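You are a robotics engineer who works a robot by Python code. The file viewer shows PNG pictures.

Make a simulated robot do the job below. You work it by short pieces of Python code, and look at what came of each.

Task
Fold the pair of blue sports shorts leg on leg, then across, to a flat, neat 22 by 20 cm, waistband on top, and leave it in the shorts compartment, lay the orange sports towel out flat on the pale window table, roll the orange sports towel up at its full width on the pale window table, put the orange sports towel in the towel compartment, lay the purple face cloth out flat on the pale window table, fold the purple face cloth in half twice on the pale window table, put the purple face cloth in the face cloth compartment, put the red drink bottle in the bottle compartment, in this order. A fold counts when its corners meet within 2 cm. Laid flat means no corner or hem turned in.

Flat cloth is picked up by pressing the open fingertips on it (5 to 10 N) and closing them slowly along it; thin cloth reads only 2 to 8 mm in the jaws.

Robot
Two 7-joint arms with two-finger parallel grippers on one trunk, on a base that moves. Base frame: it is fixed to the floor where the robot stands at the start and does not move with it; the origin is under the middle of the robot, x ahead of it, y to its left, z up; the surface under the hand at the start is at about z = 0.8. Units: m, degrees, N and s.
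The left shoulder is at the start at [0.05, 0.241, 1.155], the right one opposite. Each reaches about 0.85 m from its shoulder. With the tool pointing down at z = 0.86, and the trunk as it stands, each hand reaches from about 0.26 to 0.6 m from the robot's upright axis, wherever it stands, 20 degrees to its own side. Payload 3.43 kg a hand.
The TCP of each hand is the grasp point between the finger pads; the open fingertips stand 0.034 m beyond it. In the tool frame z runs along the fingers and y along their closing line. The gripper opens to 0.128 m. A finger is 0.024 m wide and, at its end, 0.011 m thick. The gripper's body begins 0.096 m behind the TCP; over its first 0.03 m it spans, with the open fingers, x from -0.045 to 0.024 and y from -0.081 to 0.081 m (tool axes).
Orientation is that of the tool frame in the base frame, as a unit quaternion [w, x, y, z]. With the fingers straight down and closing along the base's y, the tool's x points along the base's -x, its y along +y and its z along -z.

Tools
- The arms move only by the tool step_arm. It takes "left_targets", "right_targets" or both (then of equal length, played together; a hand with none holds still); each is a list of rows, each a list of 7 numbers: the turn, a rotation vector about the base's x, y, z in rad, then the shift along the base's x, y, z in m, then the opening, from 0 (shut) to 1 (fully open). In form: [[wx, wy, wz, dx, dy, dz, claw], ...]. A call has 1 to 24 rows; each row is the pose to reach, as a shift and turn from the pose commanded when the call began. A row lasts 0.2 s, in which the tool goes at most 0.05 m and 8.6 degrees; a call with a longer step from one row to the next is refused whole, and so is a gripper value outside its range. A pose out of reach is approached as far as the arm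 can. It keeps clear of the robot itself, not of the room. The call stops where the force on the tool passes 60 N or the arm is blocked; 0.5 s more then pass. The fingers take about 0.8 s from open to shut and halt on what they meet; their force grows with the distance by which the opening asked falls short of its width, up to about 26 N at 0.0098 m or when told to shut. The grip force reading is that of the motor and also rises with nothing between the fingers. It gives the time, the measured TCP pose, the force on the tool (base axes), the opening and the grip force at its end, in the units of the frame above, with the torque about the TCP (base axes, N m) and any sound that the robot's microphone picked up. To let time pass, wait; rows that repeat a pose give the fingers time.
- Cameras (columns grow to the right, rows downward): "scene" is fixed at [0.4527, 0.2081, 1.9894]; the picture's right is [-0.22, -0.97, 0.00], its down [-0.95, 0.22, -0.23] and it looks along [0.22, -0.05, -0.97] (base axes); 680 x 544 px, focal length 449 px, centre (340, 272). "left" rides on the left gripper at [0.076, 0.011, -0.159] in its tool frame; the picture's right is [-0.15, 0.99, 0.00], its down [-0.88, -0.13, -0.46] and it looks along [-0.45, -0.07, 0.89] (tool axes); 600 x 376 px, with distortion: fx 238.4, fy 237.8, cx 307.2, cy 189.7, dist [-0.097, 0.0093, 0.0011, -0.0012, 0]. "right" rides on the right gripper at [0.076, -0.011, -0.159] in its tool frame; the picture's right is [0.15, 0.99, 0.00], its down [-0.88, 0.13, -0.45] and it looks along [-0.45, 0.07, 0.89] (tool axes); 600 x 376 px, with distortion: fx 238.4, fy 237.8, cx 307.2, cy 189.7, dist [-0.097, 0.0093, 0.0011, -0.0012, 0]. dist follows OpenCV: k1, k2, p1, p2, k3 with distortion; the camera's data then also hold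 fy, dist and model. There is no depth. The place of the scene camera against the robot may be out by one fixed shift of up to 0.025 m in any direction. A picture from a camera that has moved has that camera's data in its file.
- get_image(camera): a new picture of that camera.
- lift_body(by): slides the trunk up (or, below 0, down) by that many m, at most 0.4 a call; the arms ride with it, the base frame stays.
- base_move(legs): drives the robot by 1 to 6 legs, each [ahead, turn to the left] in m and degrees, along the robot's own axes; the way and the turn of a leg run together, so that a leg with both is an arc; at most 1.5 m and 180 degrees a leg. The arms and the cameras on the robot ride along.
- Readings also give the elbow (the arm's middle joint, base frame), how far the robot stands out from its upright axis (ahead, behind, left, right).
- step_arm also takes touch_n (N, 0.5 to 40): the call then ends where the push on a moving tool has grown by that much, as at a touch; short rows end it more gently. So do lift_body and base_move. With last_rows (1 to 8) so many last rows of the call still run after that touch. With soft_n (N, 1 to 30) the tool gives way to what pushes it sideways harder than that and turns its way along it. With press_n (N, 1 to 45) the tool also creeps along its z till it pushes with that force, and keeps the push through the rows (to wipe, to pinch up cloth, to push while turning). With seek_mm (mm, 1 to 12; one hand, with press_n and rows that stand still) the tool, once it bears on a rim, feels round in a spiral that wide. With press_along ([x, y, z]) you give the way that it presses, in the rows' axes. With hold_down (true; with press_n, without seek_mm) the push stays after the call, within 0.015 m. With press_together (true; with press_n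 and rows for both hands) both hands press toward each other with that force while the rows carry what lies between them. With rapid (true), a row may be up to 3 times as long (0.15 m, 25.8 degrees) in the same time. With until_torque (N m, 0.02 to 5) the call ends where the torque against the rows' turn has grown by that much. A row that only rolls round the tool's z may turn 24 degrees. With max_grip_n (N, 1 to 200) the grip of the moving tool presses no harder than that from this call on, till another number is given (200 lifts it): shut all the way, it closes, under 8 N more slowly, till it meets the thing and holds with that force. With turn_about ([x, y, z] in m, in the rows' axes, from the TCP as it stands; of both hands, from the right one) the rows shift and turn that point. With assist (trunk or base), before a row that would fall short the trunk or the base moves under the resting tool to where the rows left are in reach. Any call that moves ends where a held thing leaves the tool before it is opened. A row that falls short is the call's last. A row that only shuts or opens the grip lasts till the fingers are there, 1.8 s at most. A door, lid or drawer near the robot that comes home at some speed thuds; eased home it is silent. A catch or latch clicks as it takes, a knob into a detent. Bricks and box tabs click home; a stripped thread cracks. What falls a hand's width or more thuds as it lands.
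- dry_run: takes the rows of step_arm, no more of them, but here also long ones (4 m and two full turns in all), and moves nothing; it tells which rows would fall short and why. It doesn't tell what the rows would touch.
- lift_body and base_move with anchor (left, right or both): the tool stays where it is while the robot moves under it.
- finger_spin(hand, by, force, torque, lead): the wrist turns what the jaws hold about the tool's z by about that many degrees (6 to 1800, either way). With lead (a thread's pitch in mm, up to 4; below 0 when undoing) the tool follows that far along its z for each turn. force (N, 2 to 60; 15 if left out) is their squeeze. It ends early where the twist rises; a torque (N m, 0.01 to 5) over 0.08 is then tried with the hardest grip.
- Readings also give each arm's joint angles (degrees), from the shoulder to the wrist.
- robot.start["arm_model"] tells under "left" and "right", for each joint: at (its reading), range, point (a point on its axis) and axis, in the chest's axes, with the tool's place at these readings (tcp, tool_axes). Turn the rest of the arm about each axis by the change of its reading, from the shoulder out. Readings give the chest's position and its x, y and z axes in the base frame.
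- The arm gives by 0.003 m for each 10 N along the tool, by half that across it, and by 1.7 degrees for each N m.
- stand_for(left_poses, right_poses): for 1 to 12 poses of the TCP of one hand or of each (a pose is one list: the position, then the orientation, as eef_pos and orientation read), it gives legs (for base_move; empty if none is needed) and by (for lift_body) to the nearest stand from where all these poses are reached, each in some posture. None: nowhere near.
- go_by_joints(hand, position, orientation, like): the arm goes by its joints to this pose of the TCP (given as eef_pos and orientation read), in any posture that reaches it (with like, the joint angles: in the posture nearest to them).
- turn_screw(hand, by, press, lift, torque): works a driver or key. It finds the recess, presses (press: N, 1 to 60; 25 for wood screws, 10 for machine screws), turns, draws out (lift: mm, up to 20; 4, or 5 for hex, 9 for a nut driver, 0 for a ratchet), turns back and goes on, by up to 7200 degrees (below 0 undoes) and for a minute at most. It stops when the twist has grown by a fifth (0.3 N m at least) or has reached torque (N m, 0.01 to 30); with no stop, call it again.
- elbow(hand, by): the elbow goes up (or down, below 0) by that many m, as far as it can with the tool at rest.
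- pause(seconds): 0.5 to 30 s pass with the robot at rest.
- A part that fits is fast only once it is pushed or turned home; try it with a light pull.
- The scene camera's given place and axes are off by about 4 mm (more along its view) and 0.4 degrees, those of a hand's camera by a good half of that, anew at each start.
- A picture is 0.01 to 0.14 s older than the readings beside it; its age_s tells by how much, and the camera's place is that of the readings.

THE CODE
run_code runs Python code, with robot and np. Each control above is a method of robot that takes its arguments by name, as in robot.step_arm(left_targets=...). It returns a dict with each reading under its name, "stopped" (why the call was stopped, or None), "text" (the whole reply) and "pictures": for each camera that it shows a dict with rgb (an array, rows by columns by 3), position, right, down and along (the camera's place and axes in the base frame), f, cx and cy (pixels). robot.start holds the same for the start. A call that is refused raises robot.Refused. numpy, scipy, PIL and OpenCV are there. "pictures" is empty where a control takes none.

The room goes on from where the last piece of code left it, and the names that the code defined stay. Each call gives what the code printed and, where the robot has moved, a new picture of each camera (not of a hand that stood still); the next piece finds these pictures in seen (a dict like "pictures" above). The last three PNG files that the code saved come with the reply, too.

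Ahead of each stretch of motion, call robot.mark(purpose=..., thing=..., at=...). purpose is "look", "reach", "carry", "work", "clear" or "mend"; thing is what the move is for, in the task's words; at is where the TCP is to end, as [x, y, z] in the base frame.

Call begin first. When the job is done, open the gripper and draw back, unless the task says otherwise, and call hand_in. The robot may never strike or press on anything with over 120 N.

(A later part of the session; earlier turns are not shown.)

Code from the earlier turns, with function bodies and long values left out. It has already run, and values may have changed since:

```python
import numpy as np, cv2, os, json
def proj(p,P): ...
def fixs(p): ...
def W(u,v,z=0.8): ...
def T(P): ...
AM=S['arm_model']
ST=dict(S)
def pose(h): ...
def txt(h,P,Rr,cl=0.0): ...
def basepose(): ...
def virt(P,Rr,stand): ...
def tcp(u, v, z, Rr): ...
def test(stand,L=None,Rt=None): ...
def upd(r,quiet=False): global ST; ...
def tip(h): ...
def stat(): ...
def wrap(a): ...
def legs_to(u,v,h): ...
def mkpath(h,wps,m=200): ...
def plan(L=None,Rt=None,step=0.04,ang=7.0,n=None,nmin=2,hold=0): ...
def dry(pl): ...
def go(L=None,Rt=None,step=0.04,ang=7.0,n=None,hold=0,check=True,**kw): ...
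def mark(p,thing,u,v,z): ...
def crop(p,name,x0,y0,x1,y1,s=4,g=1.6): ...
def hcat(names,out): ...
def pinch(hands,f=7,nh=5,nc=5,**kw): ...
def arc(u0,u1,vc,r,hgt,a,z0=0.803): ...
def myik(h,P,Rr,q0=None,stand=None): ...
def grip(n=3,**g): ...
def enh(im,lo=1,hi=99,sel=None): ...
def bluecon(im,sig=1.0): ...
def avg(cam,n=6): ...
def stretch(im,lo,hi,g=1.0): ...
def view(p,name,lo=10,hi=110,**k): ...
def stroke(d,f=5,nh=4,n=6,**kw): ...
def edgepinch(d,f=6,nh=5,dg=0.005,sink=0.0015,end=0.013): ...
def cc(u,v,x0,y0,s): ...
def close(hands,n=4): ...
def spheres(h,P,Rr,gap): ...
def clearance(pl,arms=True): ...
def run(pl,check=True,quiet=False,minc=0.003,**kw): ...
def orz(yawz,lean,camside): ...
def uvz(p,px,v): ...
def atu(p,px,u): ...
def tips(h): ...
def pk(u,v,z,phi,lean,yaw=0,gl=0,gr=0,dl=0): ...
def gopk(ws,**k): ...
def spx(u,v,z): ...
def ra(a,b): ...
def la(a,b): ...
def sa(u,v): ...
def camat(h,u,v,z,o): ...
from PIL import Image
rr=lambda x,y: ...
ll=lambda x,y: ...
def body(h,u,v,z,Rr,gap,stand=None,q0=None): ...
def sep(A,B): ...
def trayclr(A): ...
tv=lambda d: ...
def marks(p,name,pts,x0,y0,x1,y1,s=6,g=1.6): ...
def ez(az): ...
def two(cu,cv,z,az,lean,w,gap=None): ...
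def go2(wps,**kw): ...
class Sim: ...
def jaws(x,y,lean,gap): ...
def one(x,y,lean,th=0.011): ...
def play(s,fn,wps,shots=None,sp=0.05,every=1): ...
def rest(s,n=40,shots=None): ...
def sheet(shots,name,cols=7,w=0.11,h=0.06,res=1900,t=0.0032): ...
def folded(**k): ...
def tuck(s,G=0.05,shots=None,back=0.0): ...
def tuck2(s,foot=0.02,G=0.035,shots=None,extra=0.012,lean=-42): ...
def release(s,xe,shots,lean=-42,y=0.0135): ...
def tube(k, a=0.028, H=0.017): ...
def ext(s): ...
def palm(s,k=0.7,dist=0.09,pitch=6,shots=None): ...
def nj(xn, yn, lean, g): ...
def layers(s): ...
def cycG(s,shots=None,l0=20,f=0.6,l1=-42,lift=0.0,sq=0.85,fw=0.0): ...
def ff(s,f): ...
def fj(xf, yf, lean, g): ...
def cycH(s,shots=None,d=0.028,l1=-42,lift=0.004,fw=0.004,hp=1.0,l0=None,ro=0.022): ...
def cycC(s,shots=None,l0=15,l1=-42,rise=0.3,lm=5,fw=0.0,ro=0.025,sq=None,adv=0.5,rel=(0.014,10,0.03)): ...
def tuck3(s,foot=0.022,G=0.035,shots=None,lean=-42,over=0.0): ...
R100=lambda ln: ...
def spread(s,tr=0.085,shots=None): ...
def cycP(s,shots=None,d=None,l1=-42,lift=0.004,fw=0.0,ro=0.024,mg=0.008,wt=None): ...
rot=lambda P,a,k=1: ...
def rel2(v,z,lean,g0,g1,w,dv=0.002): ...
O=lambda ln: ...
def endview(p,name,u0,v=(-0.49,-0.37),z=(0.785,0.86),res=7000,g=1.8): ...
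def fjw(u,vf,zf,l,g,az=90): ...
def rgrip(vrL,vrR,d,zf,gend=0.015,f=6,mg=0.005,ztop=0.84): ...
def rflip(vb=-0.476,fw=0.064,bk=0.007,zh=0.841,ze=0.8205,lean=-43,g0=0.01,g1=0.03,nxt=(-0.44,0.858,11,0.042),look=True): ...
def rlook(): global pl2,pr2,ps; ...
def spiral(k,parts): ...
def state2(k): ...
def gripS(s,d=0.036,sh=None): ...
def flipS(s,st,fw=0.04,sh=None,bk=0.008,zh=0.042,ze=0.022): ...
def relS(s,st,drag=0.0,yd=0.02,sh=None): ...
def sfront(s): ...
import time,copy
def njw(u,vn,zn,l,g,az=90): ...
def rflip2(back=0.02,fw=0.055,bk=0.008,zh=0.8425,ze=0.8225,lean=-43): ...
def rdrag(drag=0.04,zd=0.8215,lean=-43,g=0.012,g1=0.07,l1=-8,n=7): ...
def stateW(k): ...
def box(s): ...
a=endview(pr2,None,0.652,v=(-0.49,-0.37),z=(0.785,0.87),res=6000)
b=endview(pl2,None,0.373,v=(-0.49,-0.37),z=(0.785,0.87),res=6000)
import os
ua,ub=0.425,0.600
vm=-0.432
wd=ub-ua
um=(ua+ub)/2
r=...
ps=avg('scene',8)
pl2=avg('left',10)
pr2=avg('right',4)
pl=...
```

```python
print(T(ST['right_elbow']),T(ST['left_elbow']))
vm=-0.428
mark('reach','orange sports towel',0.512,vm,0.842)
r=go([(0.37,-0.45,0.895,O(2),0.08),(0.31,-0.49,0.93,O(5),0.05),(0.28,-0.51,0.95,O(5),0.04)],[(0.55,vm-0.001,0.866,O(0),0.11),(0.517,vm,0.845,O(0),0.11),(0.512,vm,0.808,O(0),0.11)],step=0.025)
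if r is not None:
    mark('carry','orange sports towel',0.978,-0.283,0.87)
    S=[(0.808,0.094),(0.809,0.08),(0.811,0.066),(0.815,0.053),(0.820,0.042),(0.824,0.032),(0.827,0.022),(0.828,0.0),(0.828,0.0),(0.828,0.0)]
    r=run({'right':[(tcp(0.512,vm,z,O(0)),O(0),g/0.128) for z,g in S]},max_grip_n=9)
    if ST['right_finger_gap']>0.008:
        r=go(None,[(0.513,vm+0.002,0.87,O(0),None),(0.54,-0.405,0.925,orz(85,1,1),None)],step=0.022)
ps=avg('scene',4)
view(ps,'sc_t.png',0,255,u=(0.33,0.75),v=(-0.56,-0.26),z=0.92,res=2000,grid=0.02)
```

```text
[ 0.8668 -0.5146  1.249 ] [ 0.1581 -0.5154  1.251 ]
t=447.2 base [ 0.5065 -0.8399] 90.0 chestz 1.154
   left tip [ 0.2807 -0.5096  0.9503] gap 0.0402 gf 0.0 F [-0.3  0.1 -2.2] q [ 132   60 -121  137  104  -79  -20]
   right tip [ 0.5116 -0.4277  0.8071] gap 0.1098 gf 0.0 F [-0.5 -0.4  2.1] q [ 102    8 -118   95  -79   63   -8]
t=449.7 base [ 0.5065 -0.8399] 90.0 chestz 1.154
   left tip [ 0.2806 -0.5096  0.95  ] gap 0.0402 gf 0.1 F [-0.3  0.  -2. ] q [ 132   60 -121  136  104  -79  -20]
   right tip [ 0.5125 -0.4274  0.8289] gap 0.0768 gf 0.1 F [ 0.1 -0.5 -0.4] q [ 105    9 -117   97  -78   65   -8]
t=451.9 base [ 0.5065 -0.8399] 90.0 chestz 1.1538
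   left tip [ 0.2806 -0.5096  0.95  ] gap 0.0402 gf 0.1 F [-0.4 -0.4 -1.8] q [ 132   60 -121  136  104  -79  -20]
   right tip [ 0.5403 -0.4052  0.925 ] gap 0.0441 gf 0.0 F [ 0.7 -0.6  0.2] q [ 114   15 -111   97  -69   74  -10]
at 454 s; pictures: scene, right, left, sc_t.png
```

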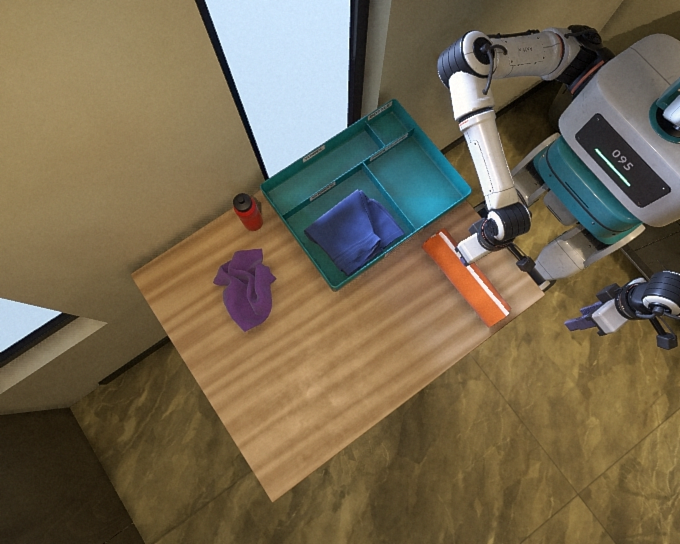

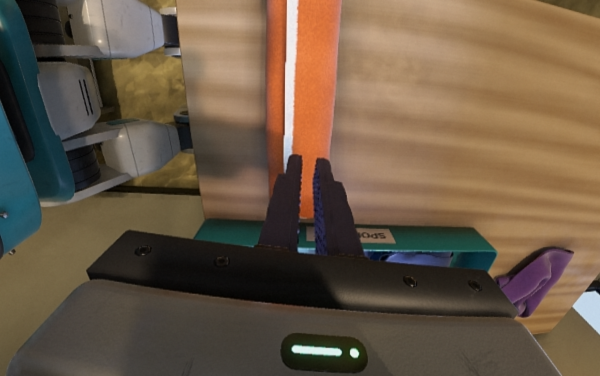

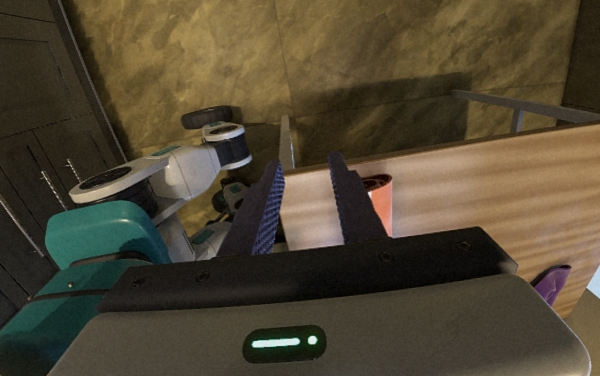

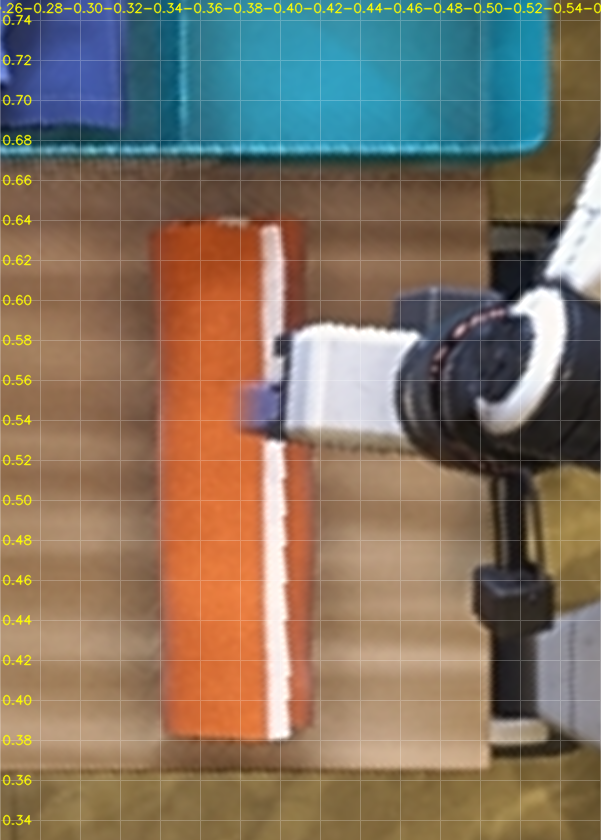

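```python
ps=avg('scene',10);pl2=avg('left',16);pr2=avg('right',6)
view(ps,'sc_t.png',0,255,u=(0.35,0.68),v=(-0.50,-0.32),z=0.825,res=2800,grid=0.02)
crop(pl2,'l.png',340,160,410,245,11,1.5)
crop(pr2,'r.png',230,0,380,230,4,1.5)
```

```text
at 454 s; pictures: sc_t.png, l.png, r.png
```

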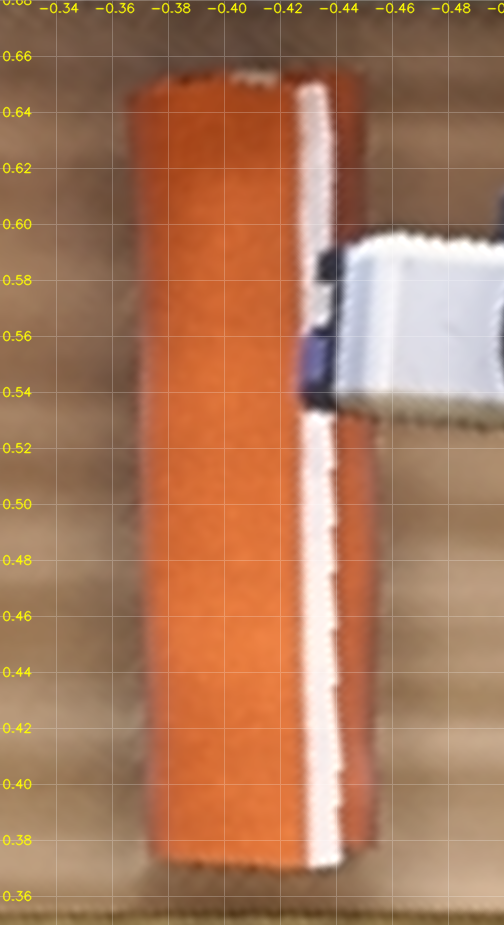

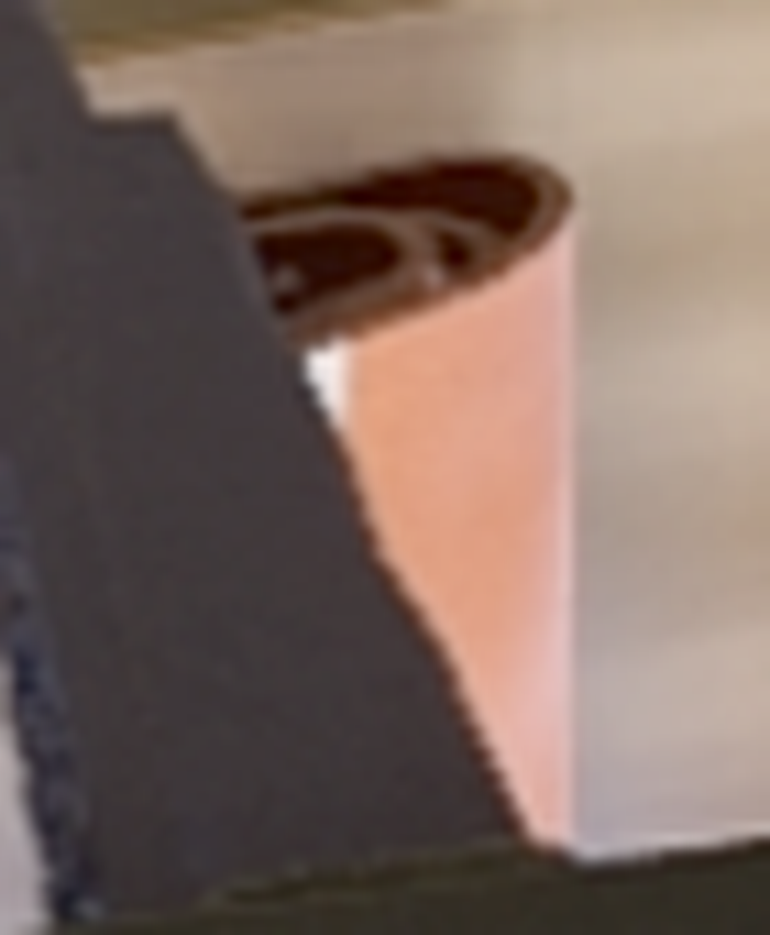

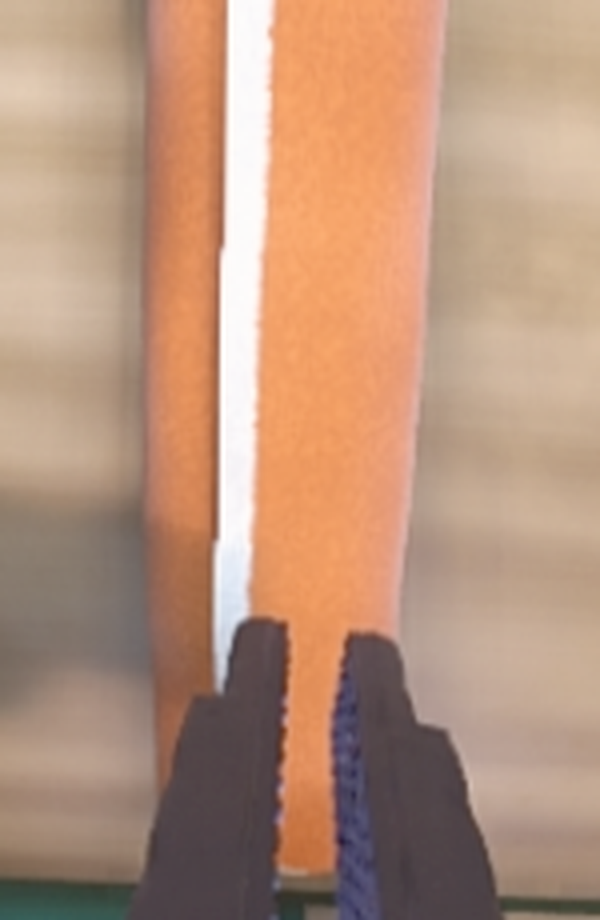

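```python
def box(s):
    th=s.ang(s.x)[0];m=s.x[:,1]>s.t*3;return s.x[m,0].min()-s.t/2,s.x[m,0].max()+s.t/2,s.x[:,1].max()+s.t/2
def core(s):
    m=(np.arange(s.N)*s.ds<0.3)&(s.x[:,1]>s.t*3);return s.x[m,0].min()-s.t/2,s.x[m,0].max()+s.t/2,s.x[:,1].max()+s.t/2
sh=[];t0=time.time()
for k,dp in [(dict(N=77,c=0.021,cp=0.016,ky=15,mc=0.8,mt=0.45,t=0.003),0.012),(dict(N=77,c=0.02,cp=0.02,ky=6,mc=0.8,mt=0.45,t=0.003),0.012)]:
    s=stateW(k);sh.append((s.x.copy(),[],s.turns()));print(np.round(box(s),3),round(s.turns(),2))
    for i in range(5):
        a,b,H=core(s);y=H-dp;g=0.025
        play(s,jaws,[(a+0.008,H+0.01,0,g),(a+0.01,y,0,g),(a+0.15,y,0,g),(a+0.155,H+0.015,0,g)],None,sp=0.08);rest(s,40,sh)
        print('  ',np.round(core(s),3),round(box(s)[1]-box(s)[0],3),round(s.turns(),2),round(time.time()-t0))
sheet(sh,'a.png',cols=6,w=0.16,res=1500)
```

```text
[-0.006  0.082  0.035] 2.62
   [0.067 0.134 0.037] 0.07 2.61 3
   [0.123 0.185 0.043] 0.066 3.31 5
   [0.149 0.198 0.041] 0.067 3.57 6
   [0.206 0.254 0.041] 0.066 4.07 7
   [0.16  0.207 0.038] 0.047 2.74 10
[-0.006  0.082  0.034] 2.62
   [0.076 0.138 0.034] 0.071 2.57 14
   [0.202 0.265 0.034] 0.071 2.57 17
   [0.33  0.395 0.034] 0.072 2.56 19
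   [0.46  0.526 0.034] 0.072 2.56 20
   [0.59  0.658 0.033] 0.072 2.51 22
at 454 s; pictures: a.png
```

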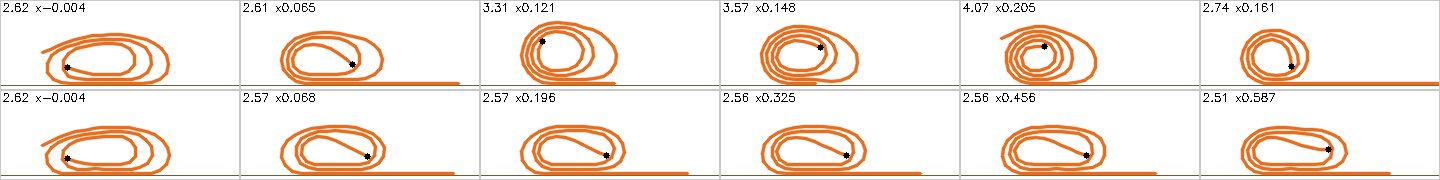

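```python
mark('work','orange sports towel',0.514,-0.305,0.865)
us=0.514;g=0.025;zs=0.830
r=go(None,[(0.525,-0.44,0.885,O(0),g),(us,-0.449,0.85,O(0),g),(us,-0.445,zs+0.003,O(0),g)],step=0.022,max_grip_n=200)
if r is not None:
    r=go(None,[(us,-0.438,zs,O(0),None),(us,-0.40,zs,O(0),None),(us,-0.35,zs,O(0),None),(us,-0.315,zs,O(0),None),(us,-0.308,zs+0.008,O(0),None),(us,-0.308,zs+0.024,O(0),None),(us,-0.335,zs+0.036,O(0),None)],step=0.012)
ps=avg('scene',6);pl2=avg('left',12);pr2=avg('right',4)
view(ps,'sc_t.png',0,255,u=(0.35,0.68),v=(-0.46,-0.22),z=0.82,res=2800,grid=0.02)
crop(pl2,'l.png',370,150,470,245,9,1.5)
```

```text
t=455.9 base [ 0.5065 -0.8399] 90.0 chestz 1.1538
   left tip [ 0.2807 -0.5098  0.9501] gap 0.0402 gf 0.0 F [-0.3 -0.5 -2.1] q [ 132   60 -121  136  104  -79  -20]
   right tip [ 0.5136 -0.4458  0.8327] gap 0.0252 gf 0.1 F [-0.7 -0.5  1.1] q [ 105    9 -116  101  -78   65   -5]
t=459.5 base [ 0.5065 -0.8399] 90.0 chestz 1.154
   left tip [ 0.2807 -0.5098  0.9501] gap 0.0402 gf 0.0 F [-0.2 -0.3 -2.1] q [ 132   60 -121  136  104  -79  -20]
   right tip [ 0.5144 -0.3343  0.8668] gap 0.0252 gf 0.2 F [-0.4  1.   0.7] q [ 103    6 -112   74  -72   74  -27]
at 460 s; pictures: scene, right, sc_t.png, l.png
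```

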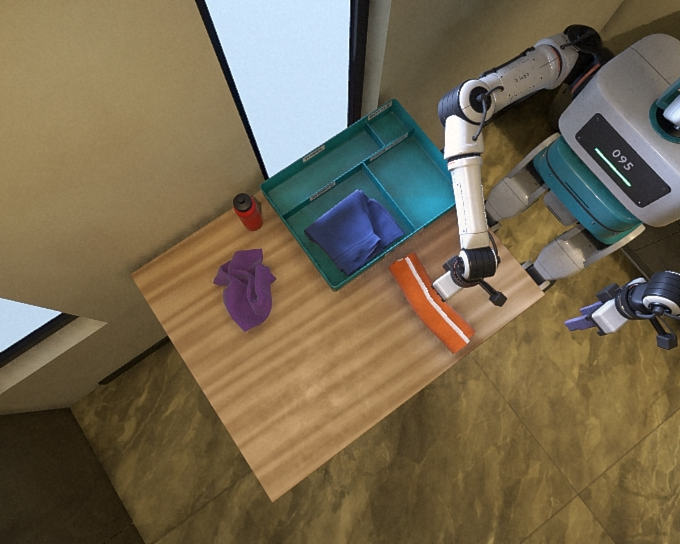

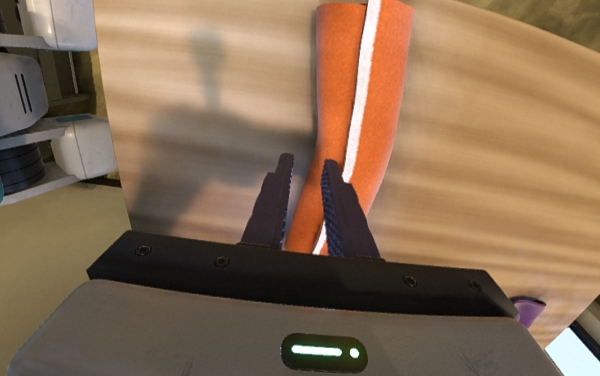

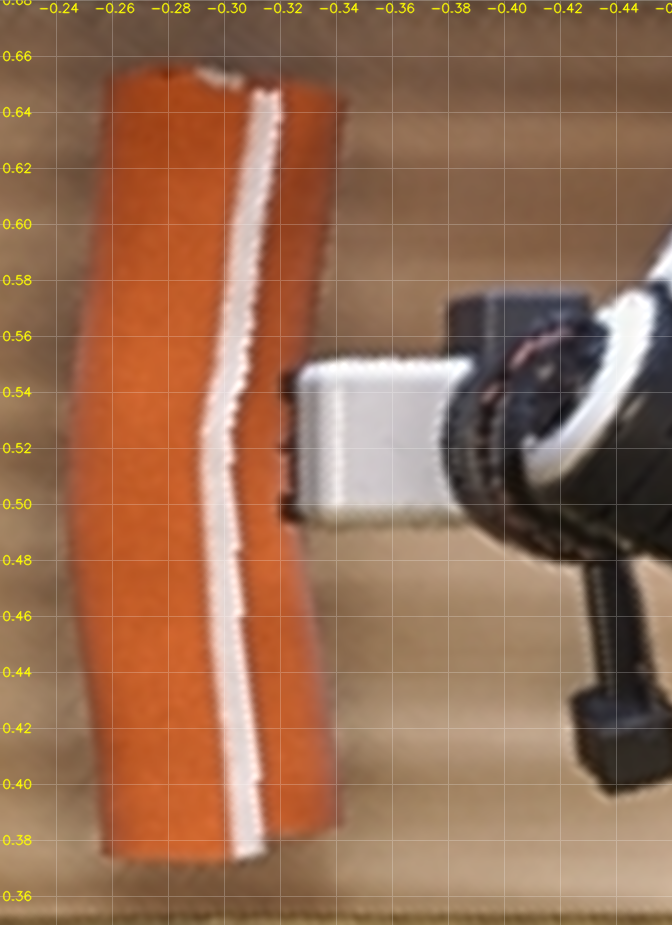

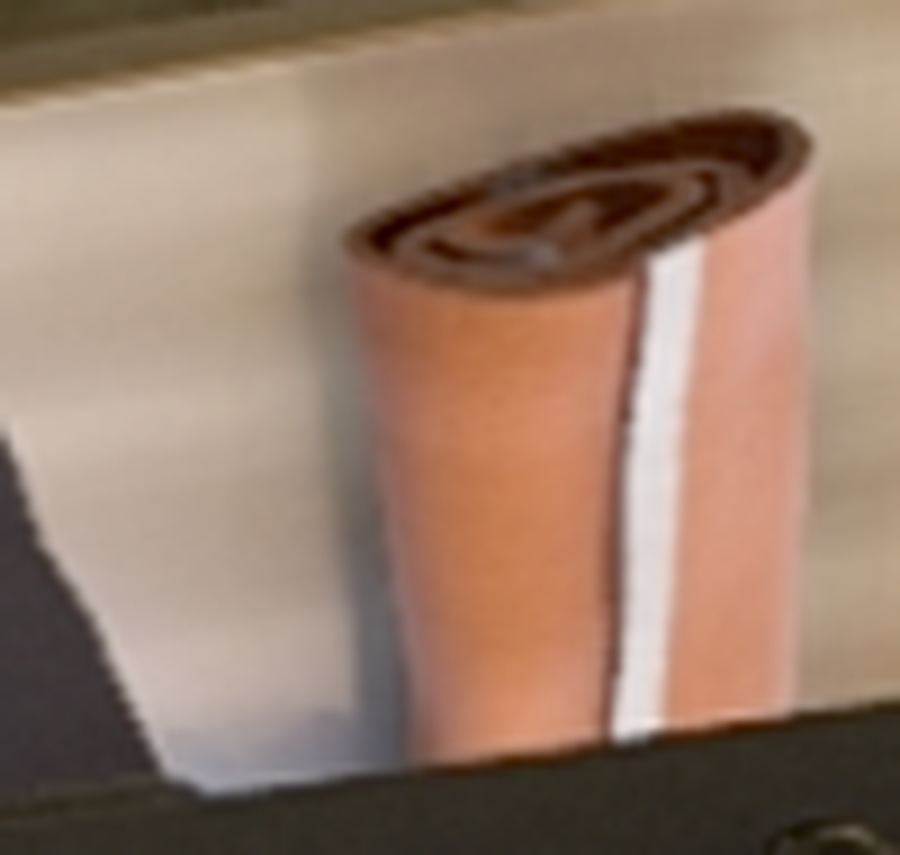

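```python
pl2=avg('left',10);pr2=avg('right',6)
def white_v(p,u0,z,v=(-0.35,-0.26)):
    vs=np.arange(v[0],v[1],0.0003);P=np.array([W(u0+du,x,z) for du in(-0.004,0,0.004) for x in vs]);m=proj(fixs(p),P).astype(np.float32).reshape(3,-1,2)
    im=cv2.remap(np.ascontiguousarray(p['rgb']),m[...,0],m[...,1],cv2.INTER_LINEAR).astype(float).mean(0)
    w=np.clip(im[:,2]-(im[:,2].max()*0.7),0,None);return (w*vs).sum()/w.sum()
for u0 in(0.40,0.44,0.47,0.50):
    for z in(0.83,0.84,0.85):
        print(u0,z,round(white_v(ps,u0,z,(-0.32,-0.28)),4),round(white_v(pr2,u0,z,(-0.325,-0.28)),4))
print(T(pr2['position']))
```

```text
0.4 0.83 -0.3044 -0.2982
0.4 0.84 -0.3018 -0.3004
0.4 0.85 -0.2991 -0.3025
0.44 0.83 -0.3002 -0.2946
0.44 0.84 -0.2976 -0.2968
0.44 0.85 -0.295 -0.299
0.47 0.83 -0.298 -0.2927
0.47 0.84 -0.2954 -0.295
0.47 0.85 -0.2927 -0.2972
0.5 0.83 -0.2959 -0.2907
0.5 0.84 -0.2933 -0.2929
0.5 0.85 -0.2906 -0.295
[ 0.4373 -0.3456  1.0598]
at 460 s; pictures: none, as the robot has not moved
```

```python
mark('work','orange sports towel',0.512,-0.325,0.87)
us=0.512;zs=0.8365
r=go(None,[(us,-0.295,0.866,O(0),None),(us,-0.264,0.856,O(0),None),(us,-0.262,zs+0.003,O(0),None),(us,-0.27,zs,O(0),None),(us,-0.30,zs,O(0),None),(us,-0.322,zs,O(0),None),(us,-0.328,zs+0.008,O(0),None),(us,-0.326,zs+0.024,O(0),None),(us,-0.318,0.872,O(0),0.06)],step=0.012)
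ps=avg('scene',6);pl2=avg('left',12);pr2=avg('right',4)
view(ps,'sc_t.png',0,255,u=(0.35,0.68),v=(-0.42,-0.22),z=0.82,res=2800,grid=0.02)
crop(pl2,'l.png',370,150,470,245,9,1.5)
```

```text
t=463.3 base [ 0.5065 -0.8399] 90.0 chestz 1.1539
   left tip [ 0.2806 -0.5096  0.95  ] gap 0.0402 gf 0.1 F [-1.1  0.  -2.4] q [ 132   60 -121  136  104  -79  -20]
   right tip [ 0.5119 -0.3186  0.8715] gap 0.0600 gf 0.0 F [0.6 0.5 0.1] q [ 102    4 -113   69  -70   75  -30]
at 463 s; pictures: scene, right, sc_t.png, l.png
```

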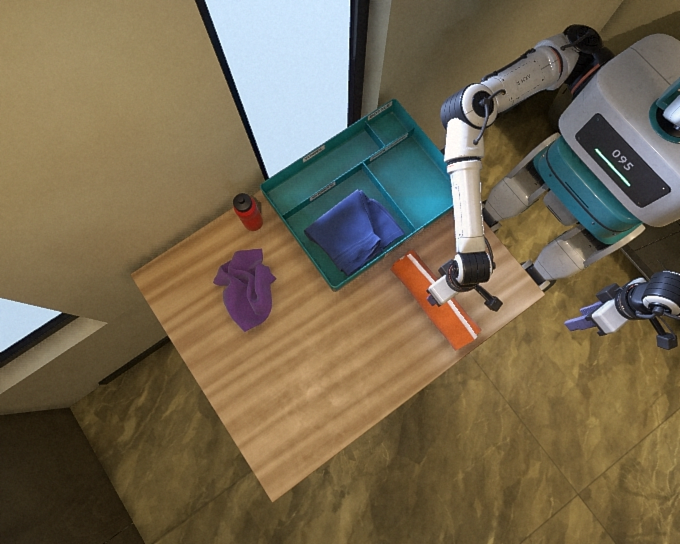

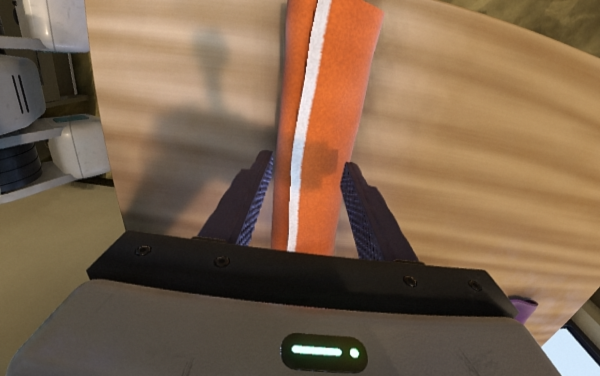

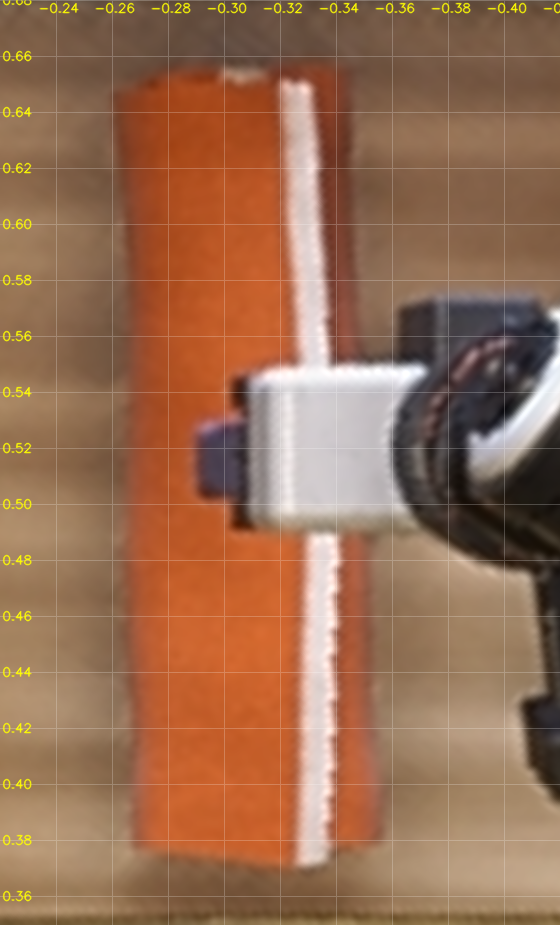

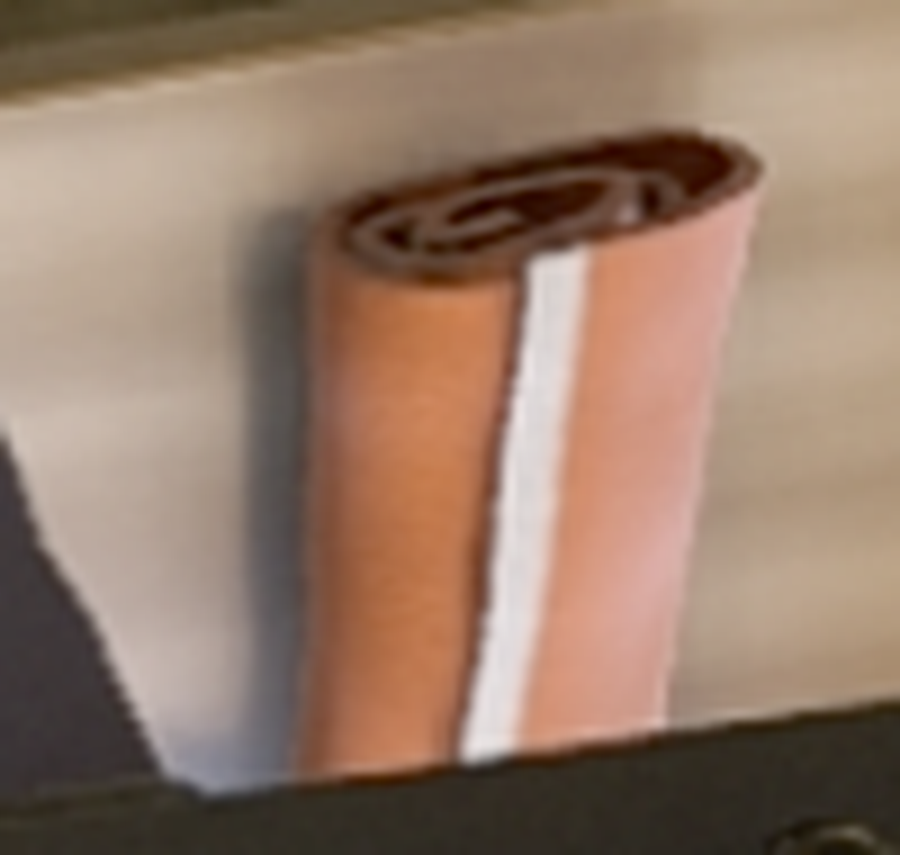

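```python
def stateX(k,extra=0.0):
    s=Sim(**k);dl=0.0005;pos=np.array([0.0,0.040]);a=0.;pts=[pos.copy()]
    for l,r_ in((0.050+extra,0.020),(0.045,0.018),(0.028,0.0158),(0.020,0.0135),(0.02,0.0115),(0.02,0.009),(0.05,0)):
        for i in range(int(l/dl)): pos=pos+dl*np.array([np.cos(a),np.sin(a)]);pts.append(pos)
        n=int(np.pi*r_/dl)
        for i in range(n): a-=np.pi/n;pos=pos+dl*np.array([np.cos(a+np.pi/n/2),np.sin(a+np.pi/n/2)]);pts.append(pos)
    pts=np.array(pts);S=0.455-np.arange(len(pts))*dl;q=np.arange(s.N)*s.ds
    s.x=np.c_[np.interp(q,S[::-1],pts[::-1,0]),np.interp(q,S[::-1],pts[::-1,1])+s.t/2];rest(s,80);return s
def tw(xn,yn,xf,yf):
    return jaws((xn+xf)/2,(yn+yf)/2,np.degrees(np.arctan2(yf-yn,xf-xn)),np.hypot(xf-xn,yf-yn))
def play4(s,wps,sh=None,sp=0.05):
    wps=np.array(wps,float);s.F=tw(*wps[0])
    for a,b in zip(wps[:-1],wps[1:]):
        n=max(2,int(np.abs(b-a).max()/sp/0.01))
        for i in range(n): s.step(tw(*(a+(b-a)*(i+1)/n)))
        if sh is not None: sh.append((s.x.copy(),list(s.F),s.turns()))
sh=[]
for k in [dict(N=77,c=0.023,cp=0.018,ky=15,mc=0.8,mt=0.45,t=0.003),dict(N=77,c=0.022,cp=0.022,ky=6,mc=0.6,mt=0.45,t=0.003)]:
    s0=stateX(k);a,b,H=box(s0);print(np.round(box(s0),3),round(b-a,3),round(s0.turns(),2))
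    for dp,xn1,yn1,mv in((0.005,0.0,0.012,0.035),(0.009,0.0,0.012,0.035),(0.005,0.012,0.018,0.025)):
        s=copy.deepcopy(s0);xf=b-0.025;y=H-dp
        play4(s,[(a-0.004,0.03,xf,H+0.015),(a-0.003,0.012,xf,y),(a+xn1,yn1,xf-mv,y),(a+xn1-0.008,yn1+0.008,xf-mv,y+0.018)],sh);play4(s,[(a+xn1-0.008,yn1+0.008,xf-mv,y+0.018),(a-0.03,0.06,xf-mv-0.02,0.09)]);rest(s,80,sh)
        print('  ',dp,xn1,np.round(box(s),3),round(box(s)[1]-box(s)[0],3),round(s.turns(),2))
sheet(sh,'a.png',cols=8,w=0.13,h=0.07,res=1400)
```

```text
[-0.027  0.063  0.039] 0.091 2.66
   0.005 0.0 [-0.034  0.057  0.04 ] 0.091 2.59
   0.009 0.0 [-0.037  0.056  0.039] 0.093 2.59
   0.005 0.012 [-0.023  0.068  0.04 ] 0.091 2.58
[-0.028  0.064  0.037] 0.092 2.65
   0.005 0.0 [-0.033  0.058  0.038] 0.092 2.58
   0.009 0.0 [-0.035  0.057  0.038] 0.092 2.58
   0.005 0.012 [-0.023  0.069  0.037] 0.092 2.58
at 463 s; pictures: a.png
```

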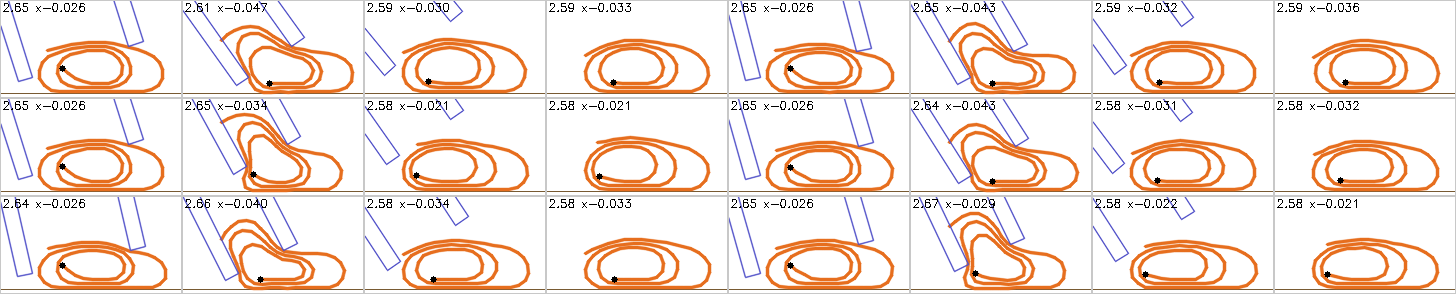

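```python
vm=-0.3075;Rg=orz(92,0,1)
mark('reach','orange sports towel',0.512,vm,0.842)
r=go(None,[(0.512,-0.311,0.864,orz(91,0,1),0.105),(0.512,vm,0.848,Rg,0.112),(0.512,vm,0.807,Rg,0.112)],step=0.016)
if r is not None:
    S=[(0.807,0.094),(0.807,0.08),(0.808,0.066),(0.810,0.053),(0.814,0.042),(0.819,0.032),(0.823,0.023),(0.826,0.0155),(0.827,0.0155),(0.827,0.0155)]
    r=run({'right':[(tcp(0.512,vm,z,Rg),Rg,g/0.128) for z,g in S]})
```

```text
t=464.7 base [ 0.5065 -0.8399] 90.0 chestz 1.1539
   left tip [ 0.2807 -0.5095  0.9501] gap 0.0402 gf 0.1 F [-1.  -0.1 -2.4] q [ 132   60 -121  136  104  -79  -20]
   right tip [ 0.5122 -0.3072  0.8062] gap 0.1125 gf 0.1 F [0.2 0.9 2.1] q [  95    1 -115   62  -73   71  -35]
t=467.8 base [ 0.5065 -0.8399] 90.0 chestz 1.1539
   left tip [ 0.2807 -0.5095  0.95  ] gap 0.0402 gf 0.0 F [-1.1 -0.1 -2.3] q [ 132   60 -121  136  104  -79  -20]
   right tip [ 0.5119 -0.3079  0.8271] gap 0.0237 gf 22.9 F [-0.5 -0.4  0.2] q [  97    2 -114   64  -73   72  -34]
at 468 s; pictures: scene, right
```

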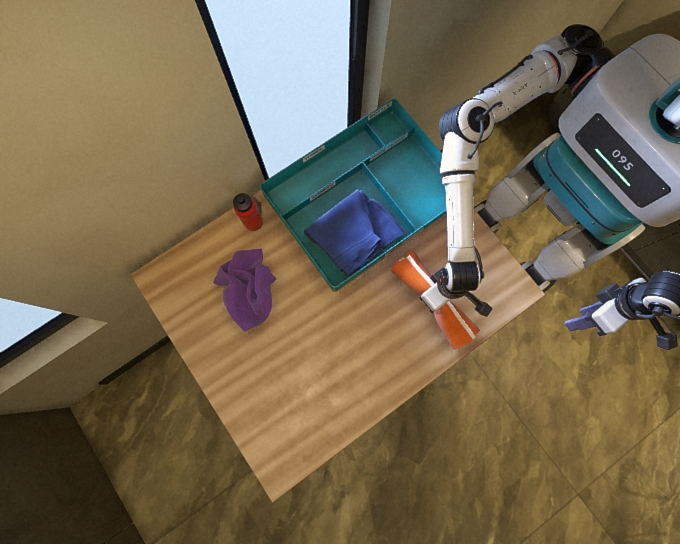

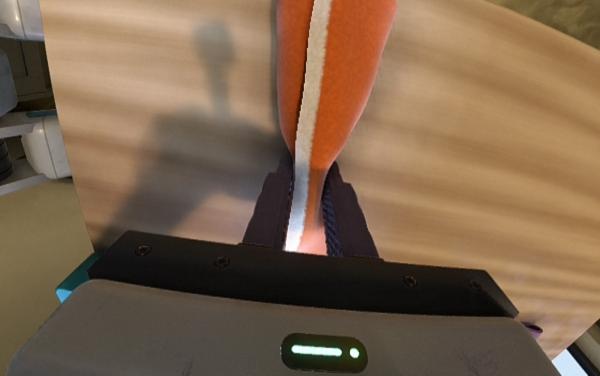

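```python
mark('carry','orange sports towel',0.978,-0.283,0.87)
r=go(None,[(0.513,-0.31,0.88,Rg,None),(0.53,-0.32,0.945,orz(86,1,1),None)],step=0.02)
pl2=avg('left',6);ps=avg('scene',3)
crop(pl2,'l.png',340,130,520,280,6,1.5)
view(ps,'sc_t.png',0,255,u=(0.35,0.72),v=(-0.44,-0.22),z=0.93,res=2000,grid=0.02)
```

```text
t=469.7 base [ 0.5065 -0.8399] 90.0 chestz 1.1533
   left tip [ 0.2807 -0.5095  0.95  ] gap 0.0402 gf 0.1 F [-1.6 -0.9 -2.1] q [ 132   60 -121  136  104  -79  -20]
   right tip [ 0.5302 -0.3198  0.9454] gap 0.0240 gf 22.9 F [-0.6 -0.8 -0.4] q [ 110    8 -110   72  -66   81  -27]
at 470 s; pictures: scene, right, l.png, sc_t.png
```

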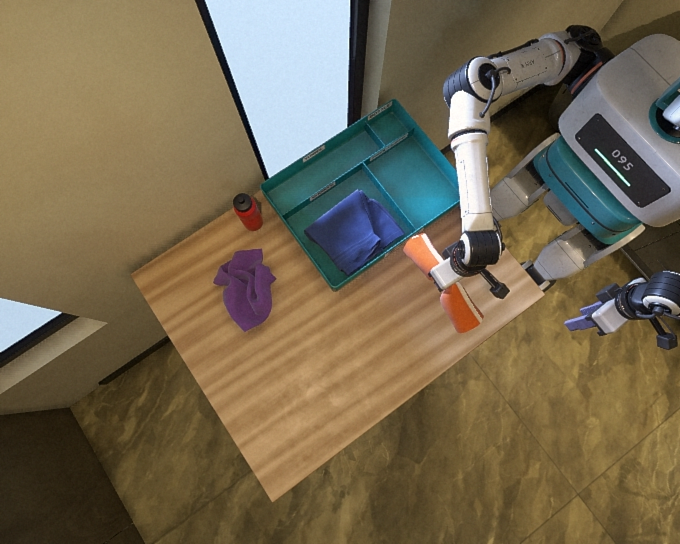

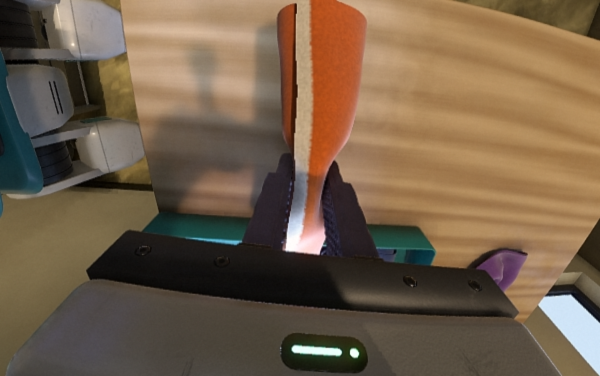

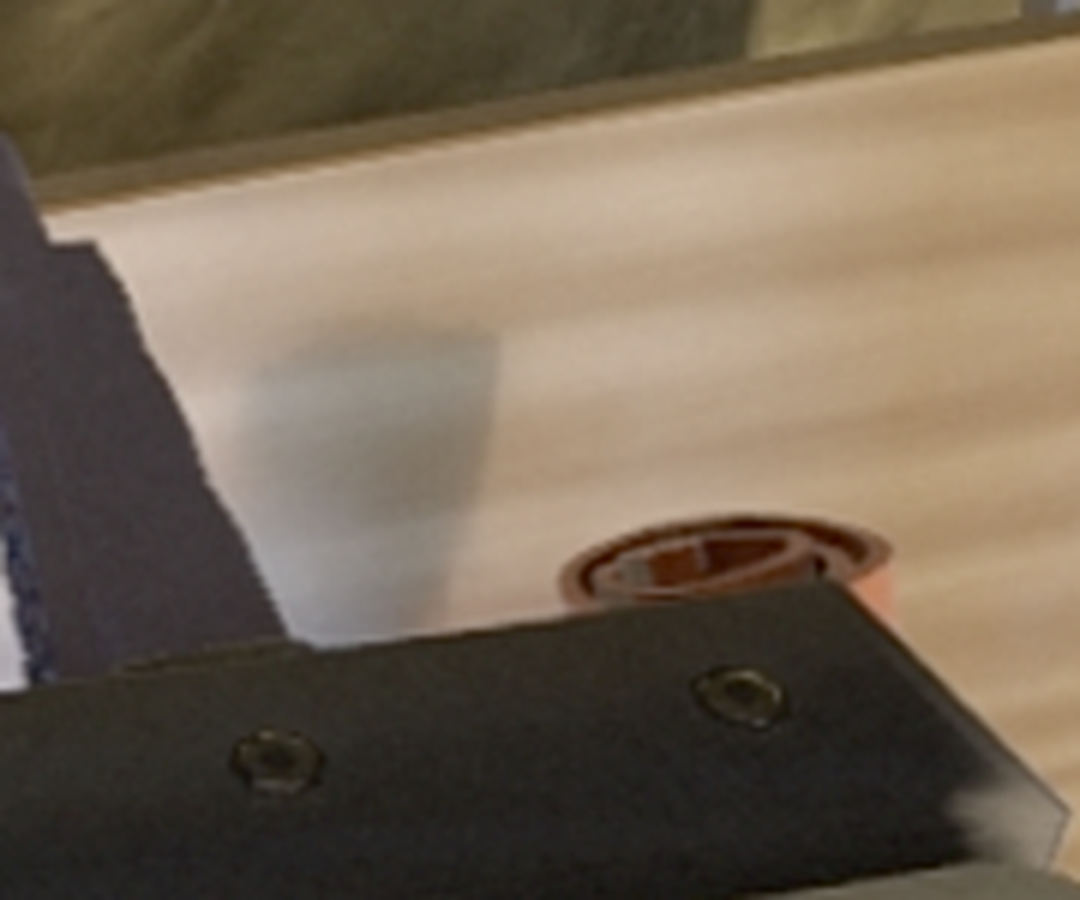

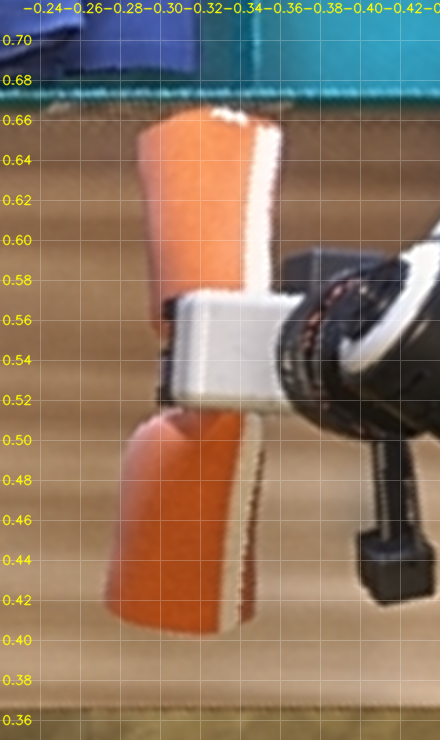

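```python
w=[(0.60,-0.31,0.962,orz(72,3,1),None),(0.76,-0.29,0.965,orz(36,8,1),None),(0.90,-0.283,0.962,orz(8,11,1),None),(0.965,-0.283,0.955,orz(0,12,1),None),(0.974,-0.283,0.945,orz(0,12,1),None)]
pl=plan(None,w,step=0.028,ang=6);print(len(pl['right']),dry(pl))
q=None;mx=0
for P_,R_,c_ in pl['right']:
    q,e,pts,d=myik('right',P_,R_,q);sh_,el,wr=pts[1],pts[3],pts[5];ax=(wr-sh_)/d;cen=sh_+ax*np.dot(el-sh_,ax);rad=np.linalg.norm(el-cen)
    worst=cen[0]+rad*np.sqrt(1-ax[0]**2);mx=max(mx,worst)
print('worst elbow u',mx,'likely',el)
if mx<0.995:
    r=run(pl);print(T(ST['right_elbow']))
    ps=avg('scene',6);pr2=avg('right',4)
    view(ps,'sc_t.png',0,255,u=(0.88,1.10),v=(-0.50,-0.06),z=0.91,res=2400,grid=0.02)
    view(pr2,'r.png',0,255,u=(0.88,1.10),v=(-0.50,-0.06),z=0.85,res=2400,grid=0.02)
```

```text
17 every row is in reach
worst elbow u 0.9725144286933108 likely [ 0.9545 -0.5788  1.2488]
t=473.9 base [ 0.5065 -0.8399] 90.0 chestz 1.154
   left tip [ 0.2806 -0.5097  0.9501] gap 0.0402 gf 0.3 F [-1.  -0.2 -1.4] q [ 132   60 -121  136  104  -79  -20]
   right tip [ 0.9746 -0.2833  0.9447] gap 0.0186 gf 9.1 F [-0.4 -0.4  0. ] q [ 114   47 -123   66  -81   86   14]
[ 0.9662 -0.5777  1.236 ]
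at 475 s; pictures: scene, right, sc_t.png, r.png
```

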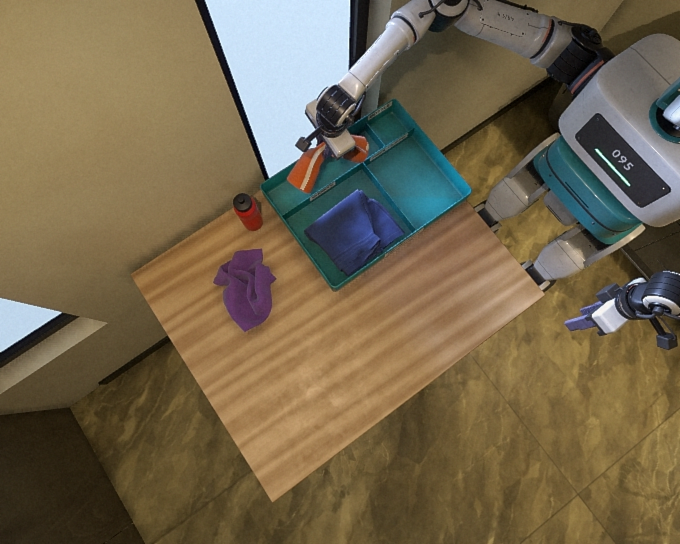

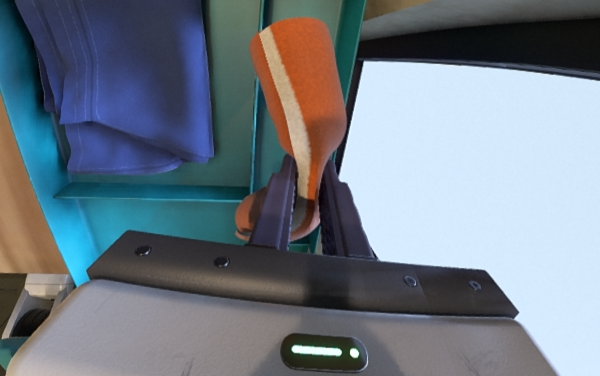

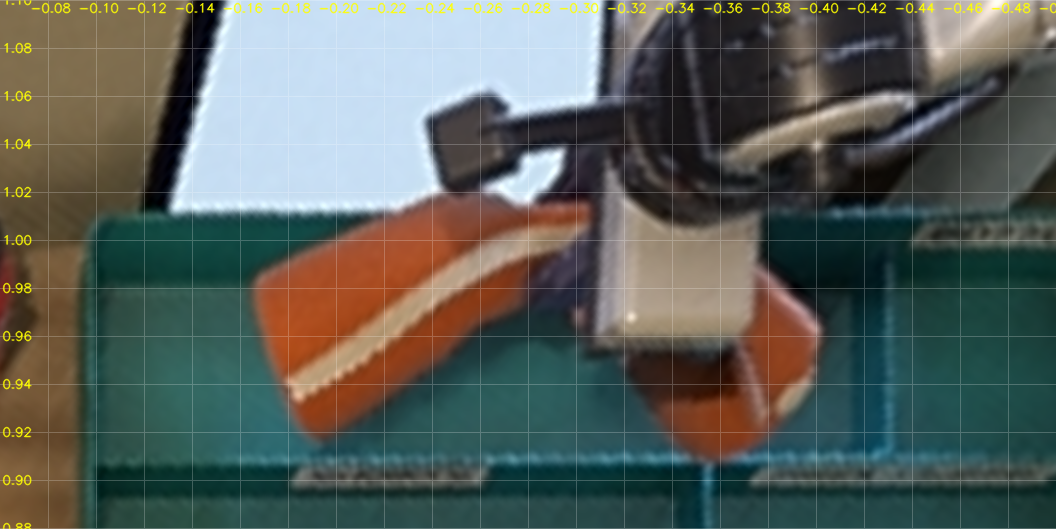

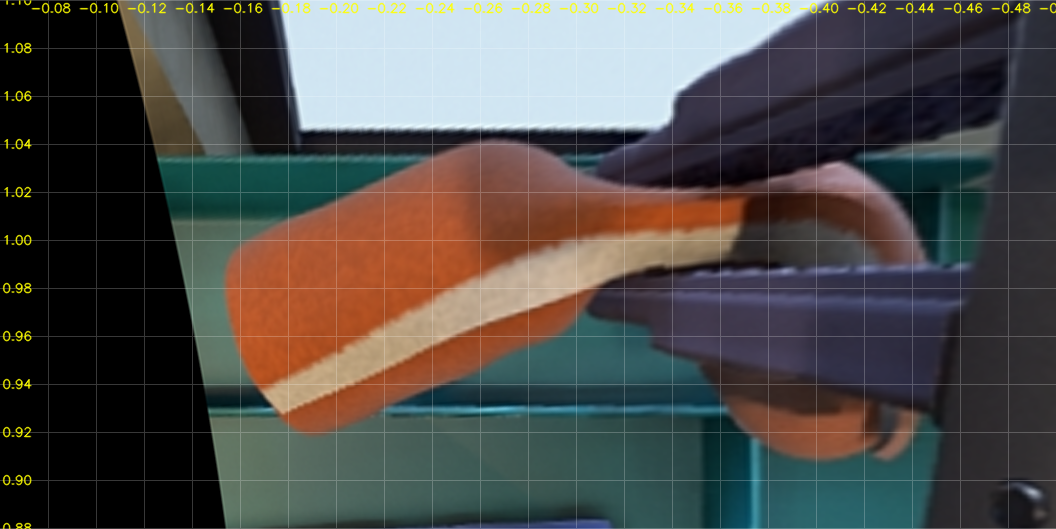

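```python
w=[(0.995,-0.283,0.938,orz(0,17,1),None),(1.000,-0.283,0.922,orz(0,18,1),None),(0.999,-0.282,0.895,orz(0,18,1),None),(0.993,-0.281,0.875,orz(0,16,1),None)]
r=go(None,w,step=0.012)
ps=avg('scene',3);pr2=avg('right',2)
view(ps,'sc_t.png',0,255,u=(0.88,1.10),v=(-0.50,-0.06),z=0.84,res=2400,grid=0.02)
view(pr2,'r.png',0,255,u=(0.88,1.10),v=(-0.50,-0.06),z=0.84,res=2400,grid=0.02)
```

```text
t=476.9 base [ 0.5065 -0.8399] 90.0 chestz 1.1546
   left tip [ 0.2806 -0.5096  0.95  ] gap 0.0402 gf 0.0 F [-1.4 -0.2 -1.3] q [ 132   60 -121  136  104  -79  -20]
   right tip [ 0.9923 -0.2802  0.8753] gap 0.0186 gf 9.2 F [-1.5 -0.2  0.5] q [ 105   48 -121   66  -88   80   18]
at 477 s; pictures: scene, right, sc_t.png, r.png
```

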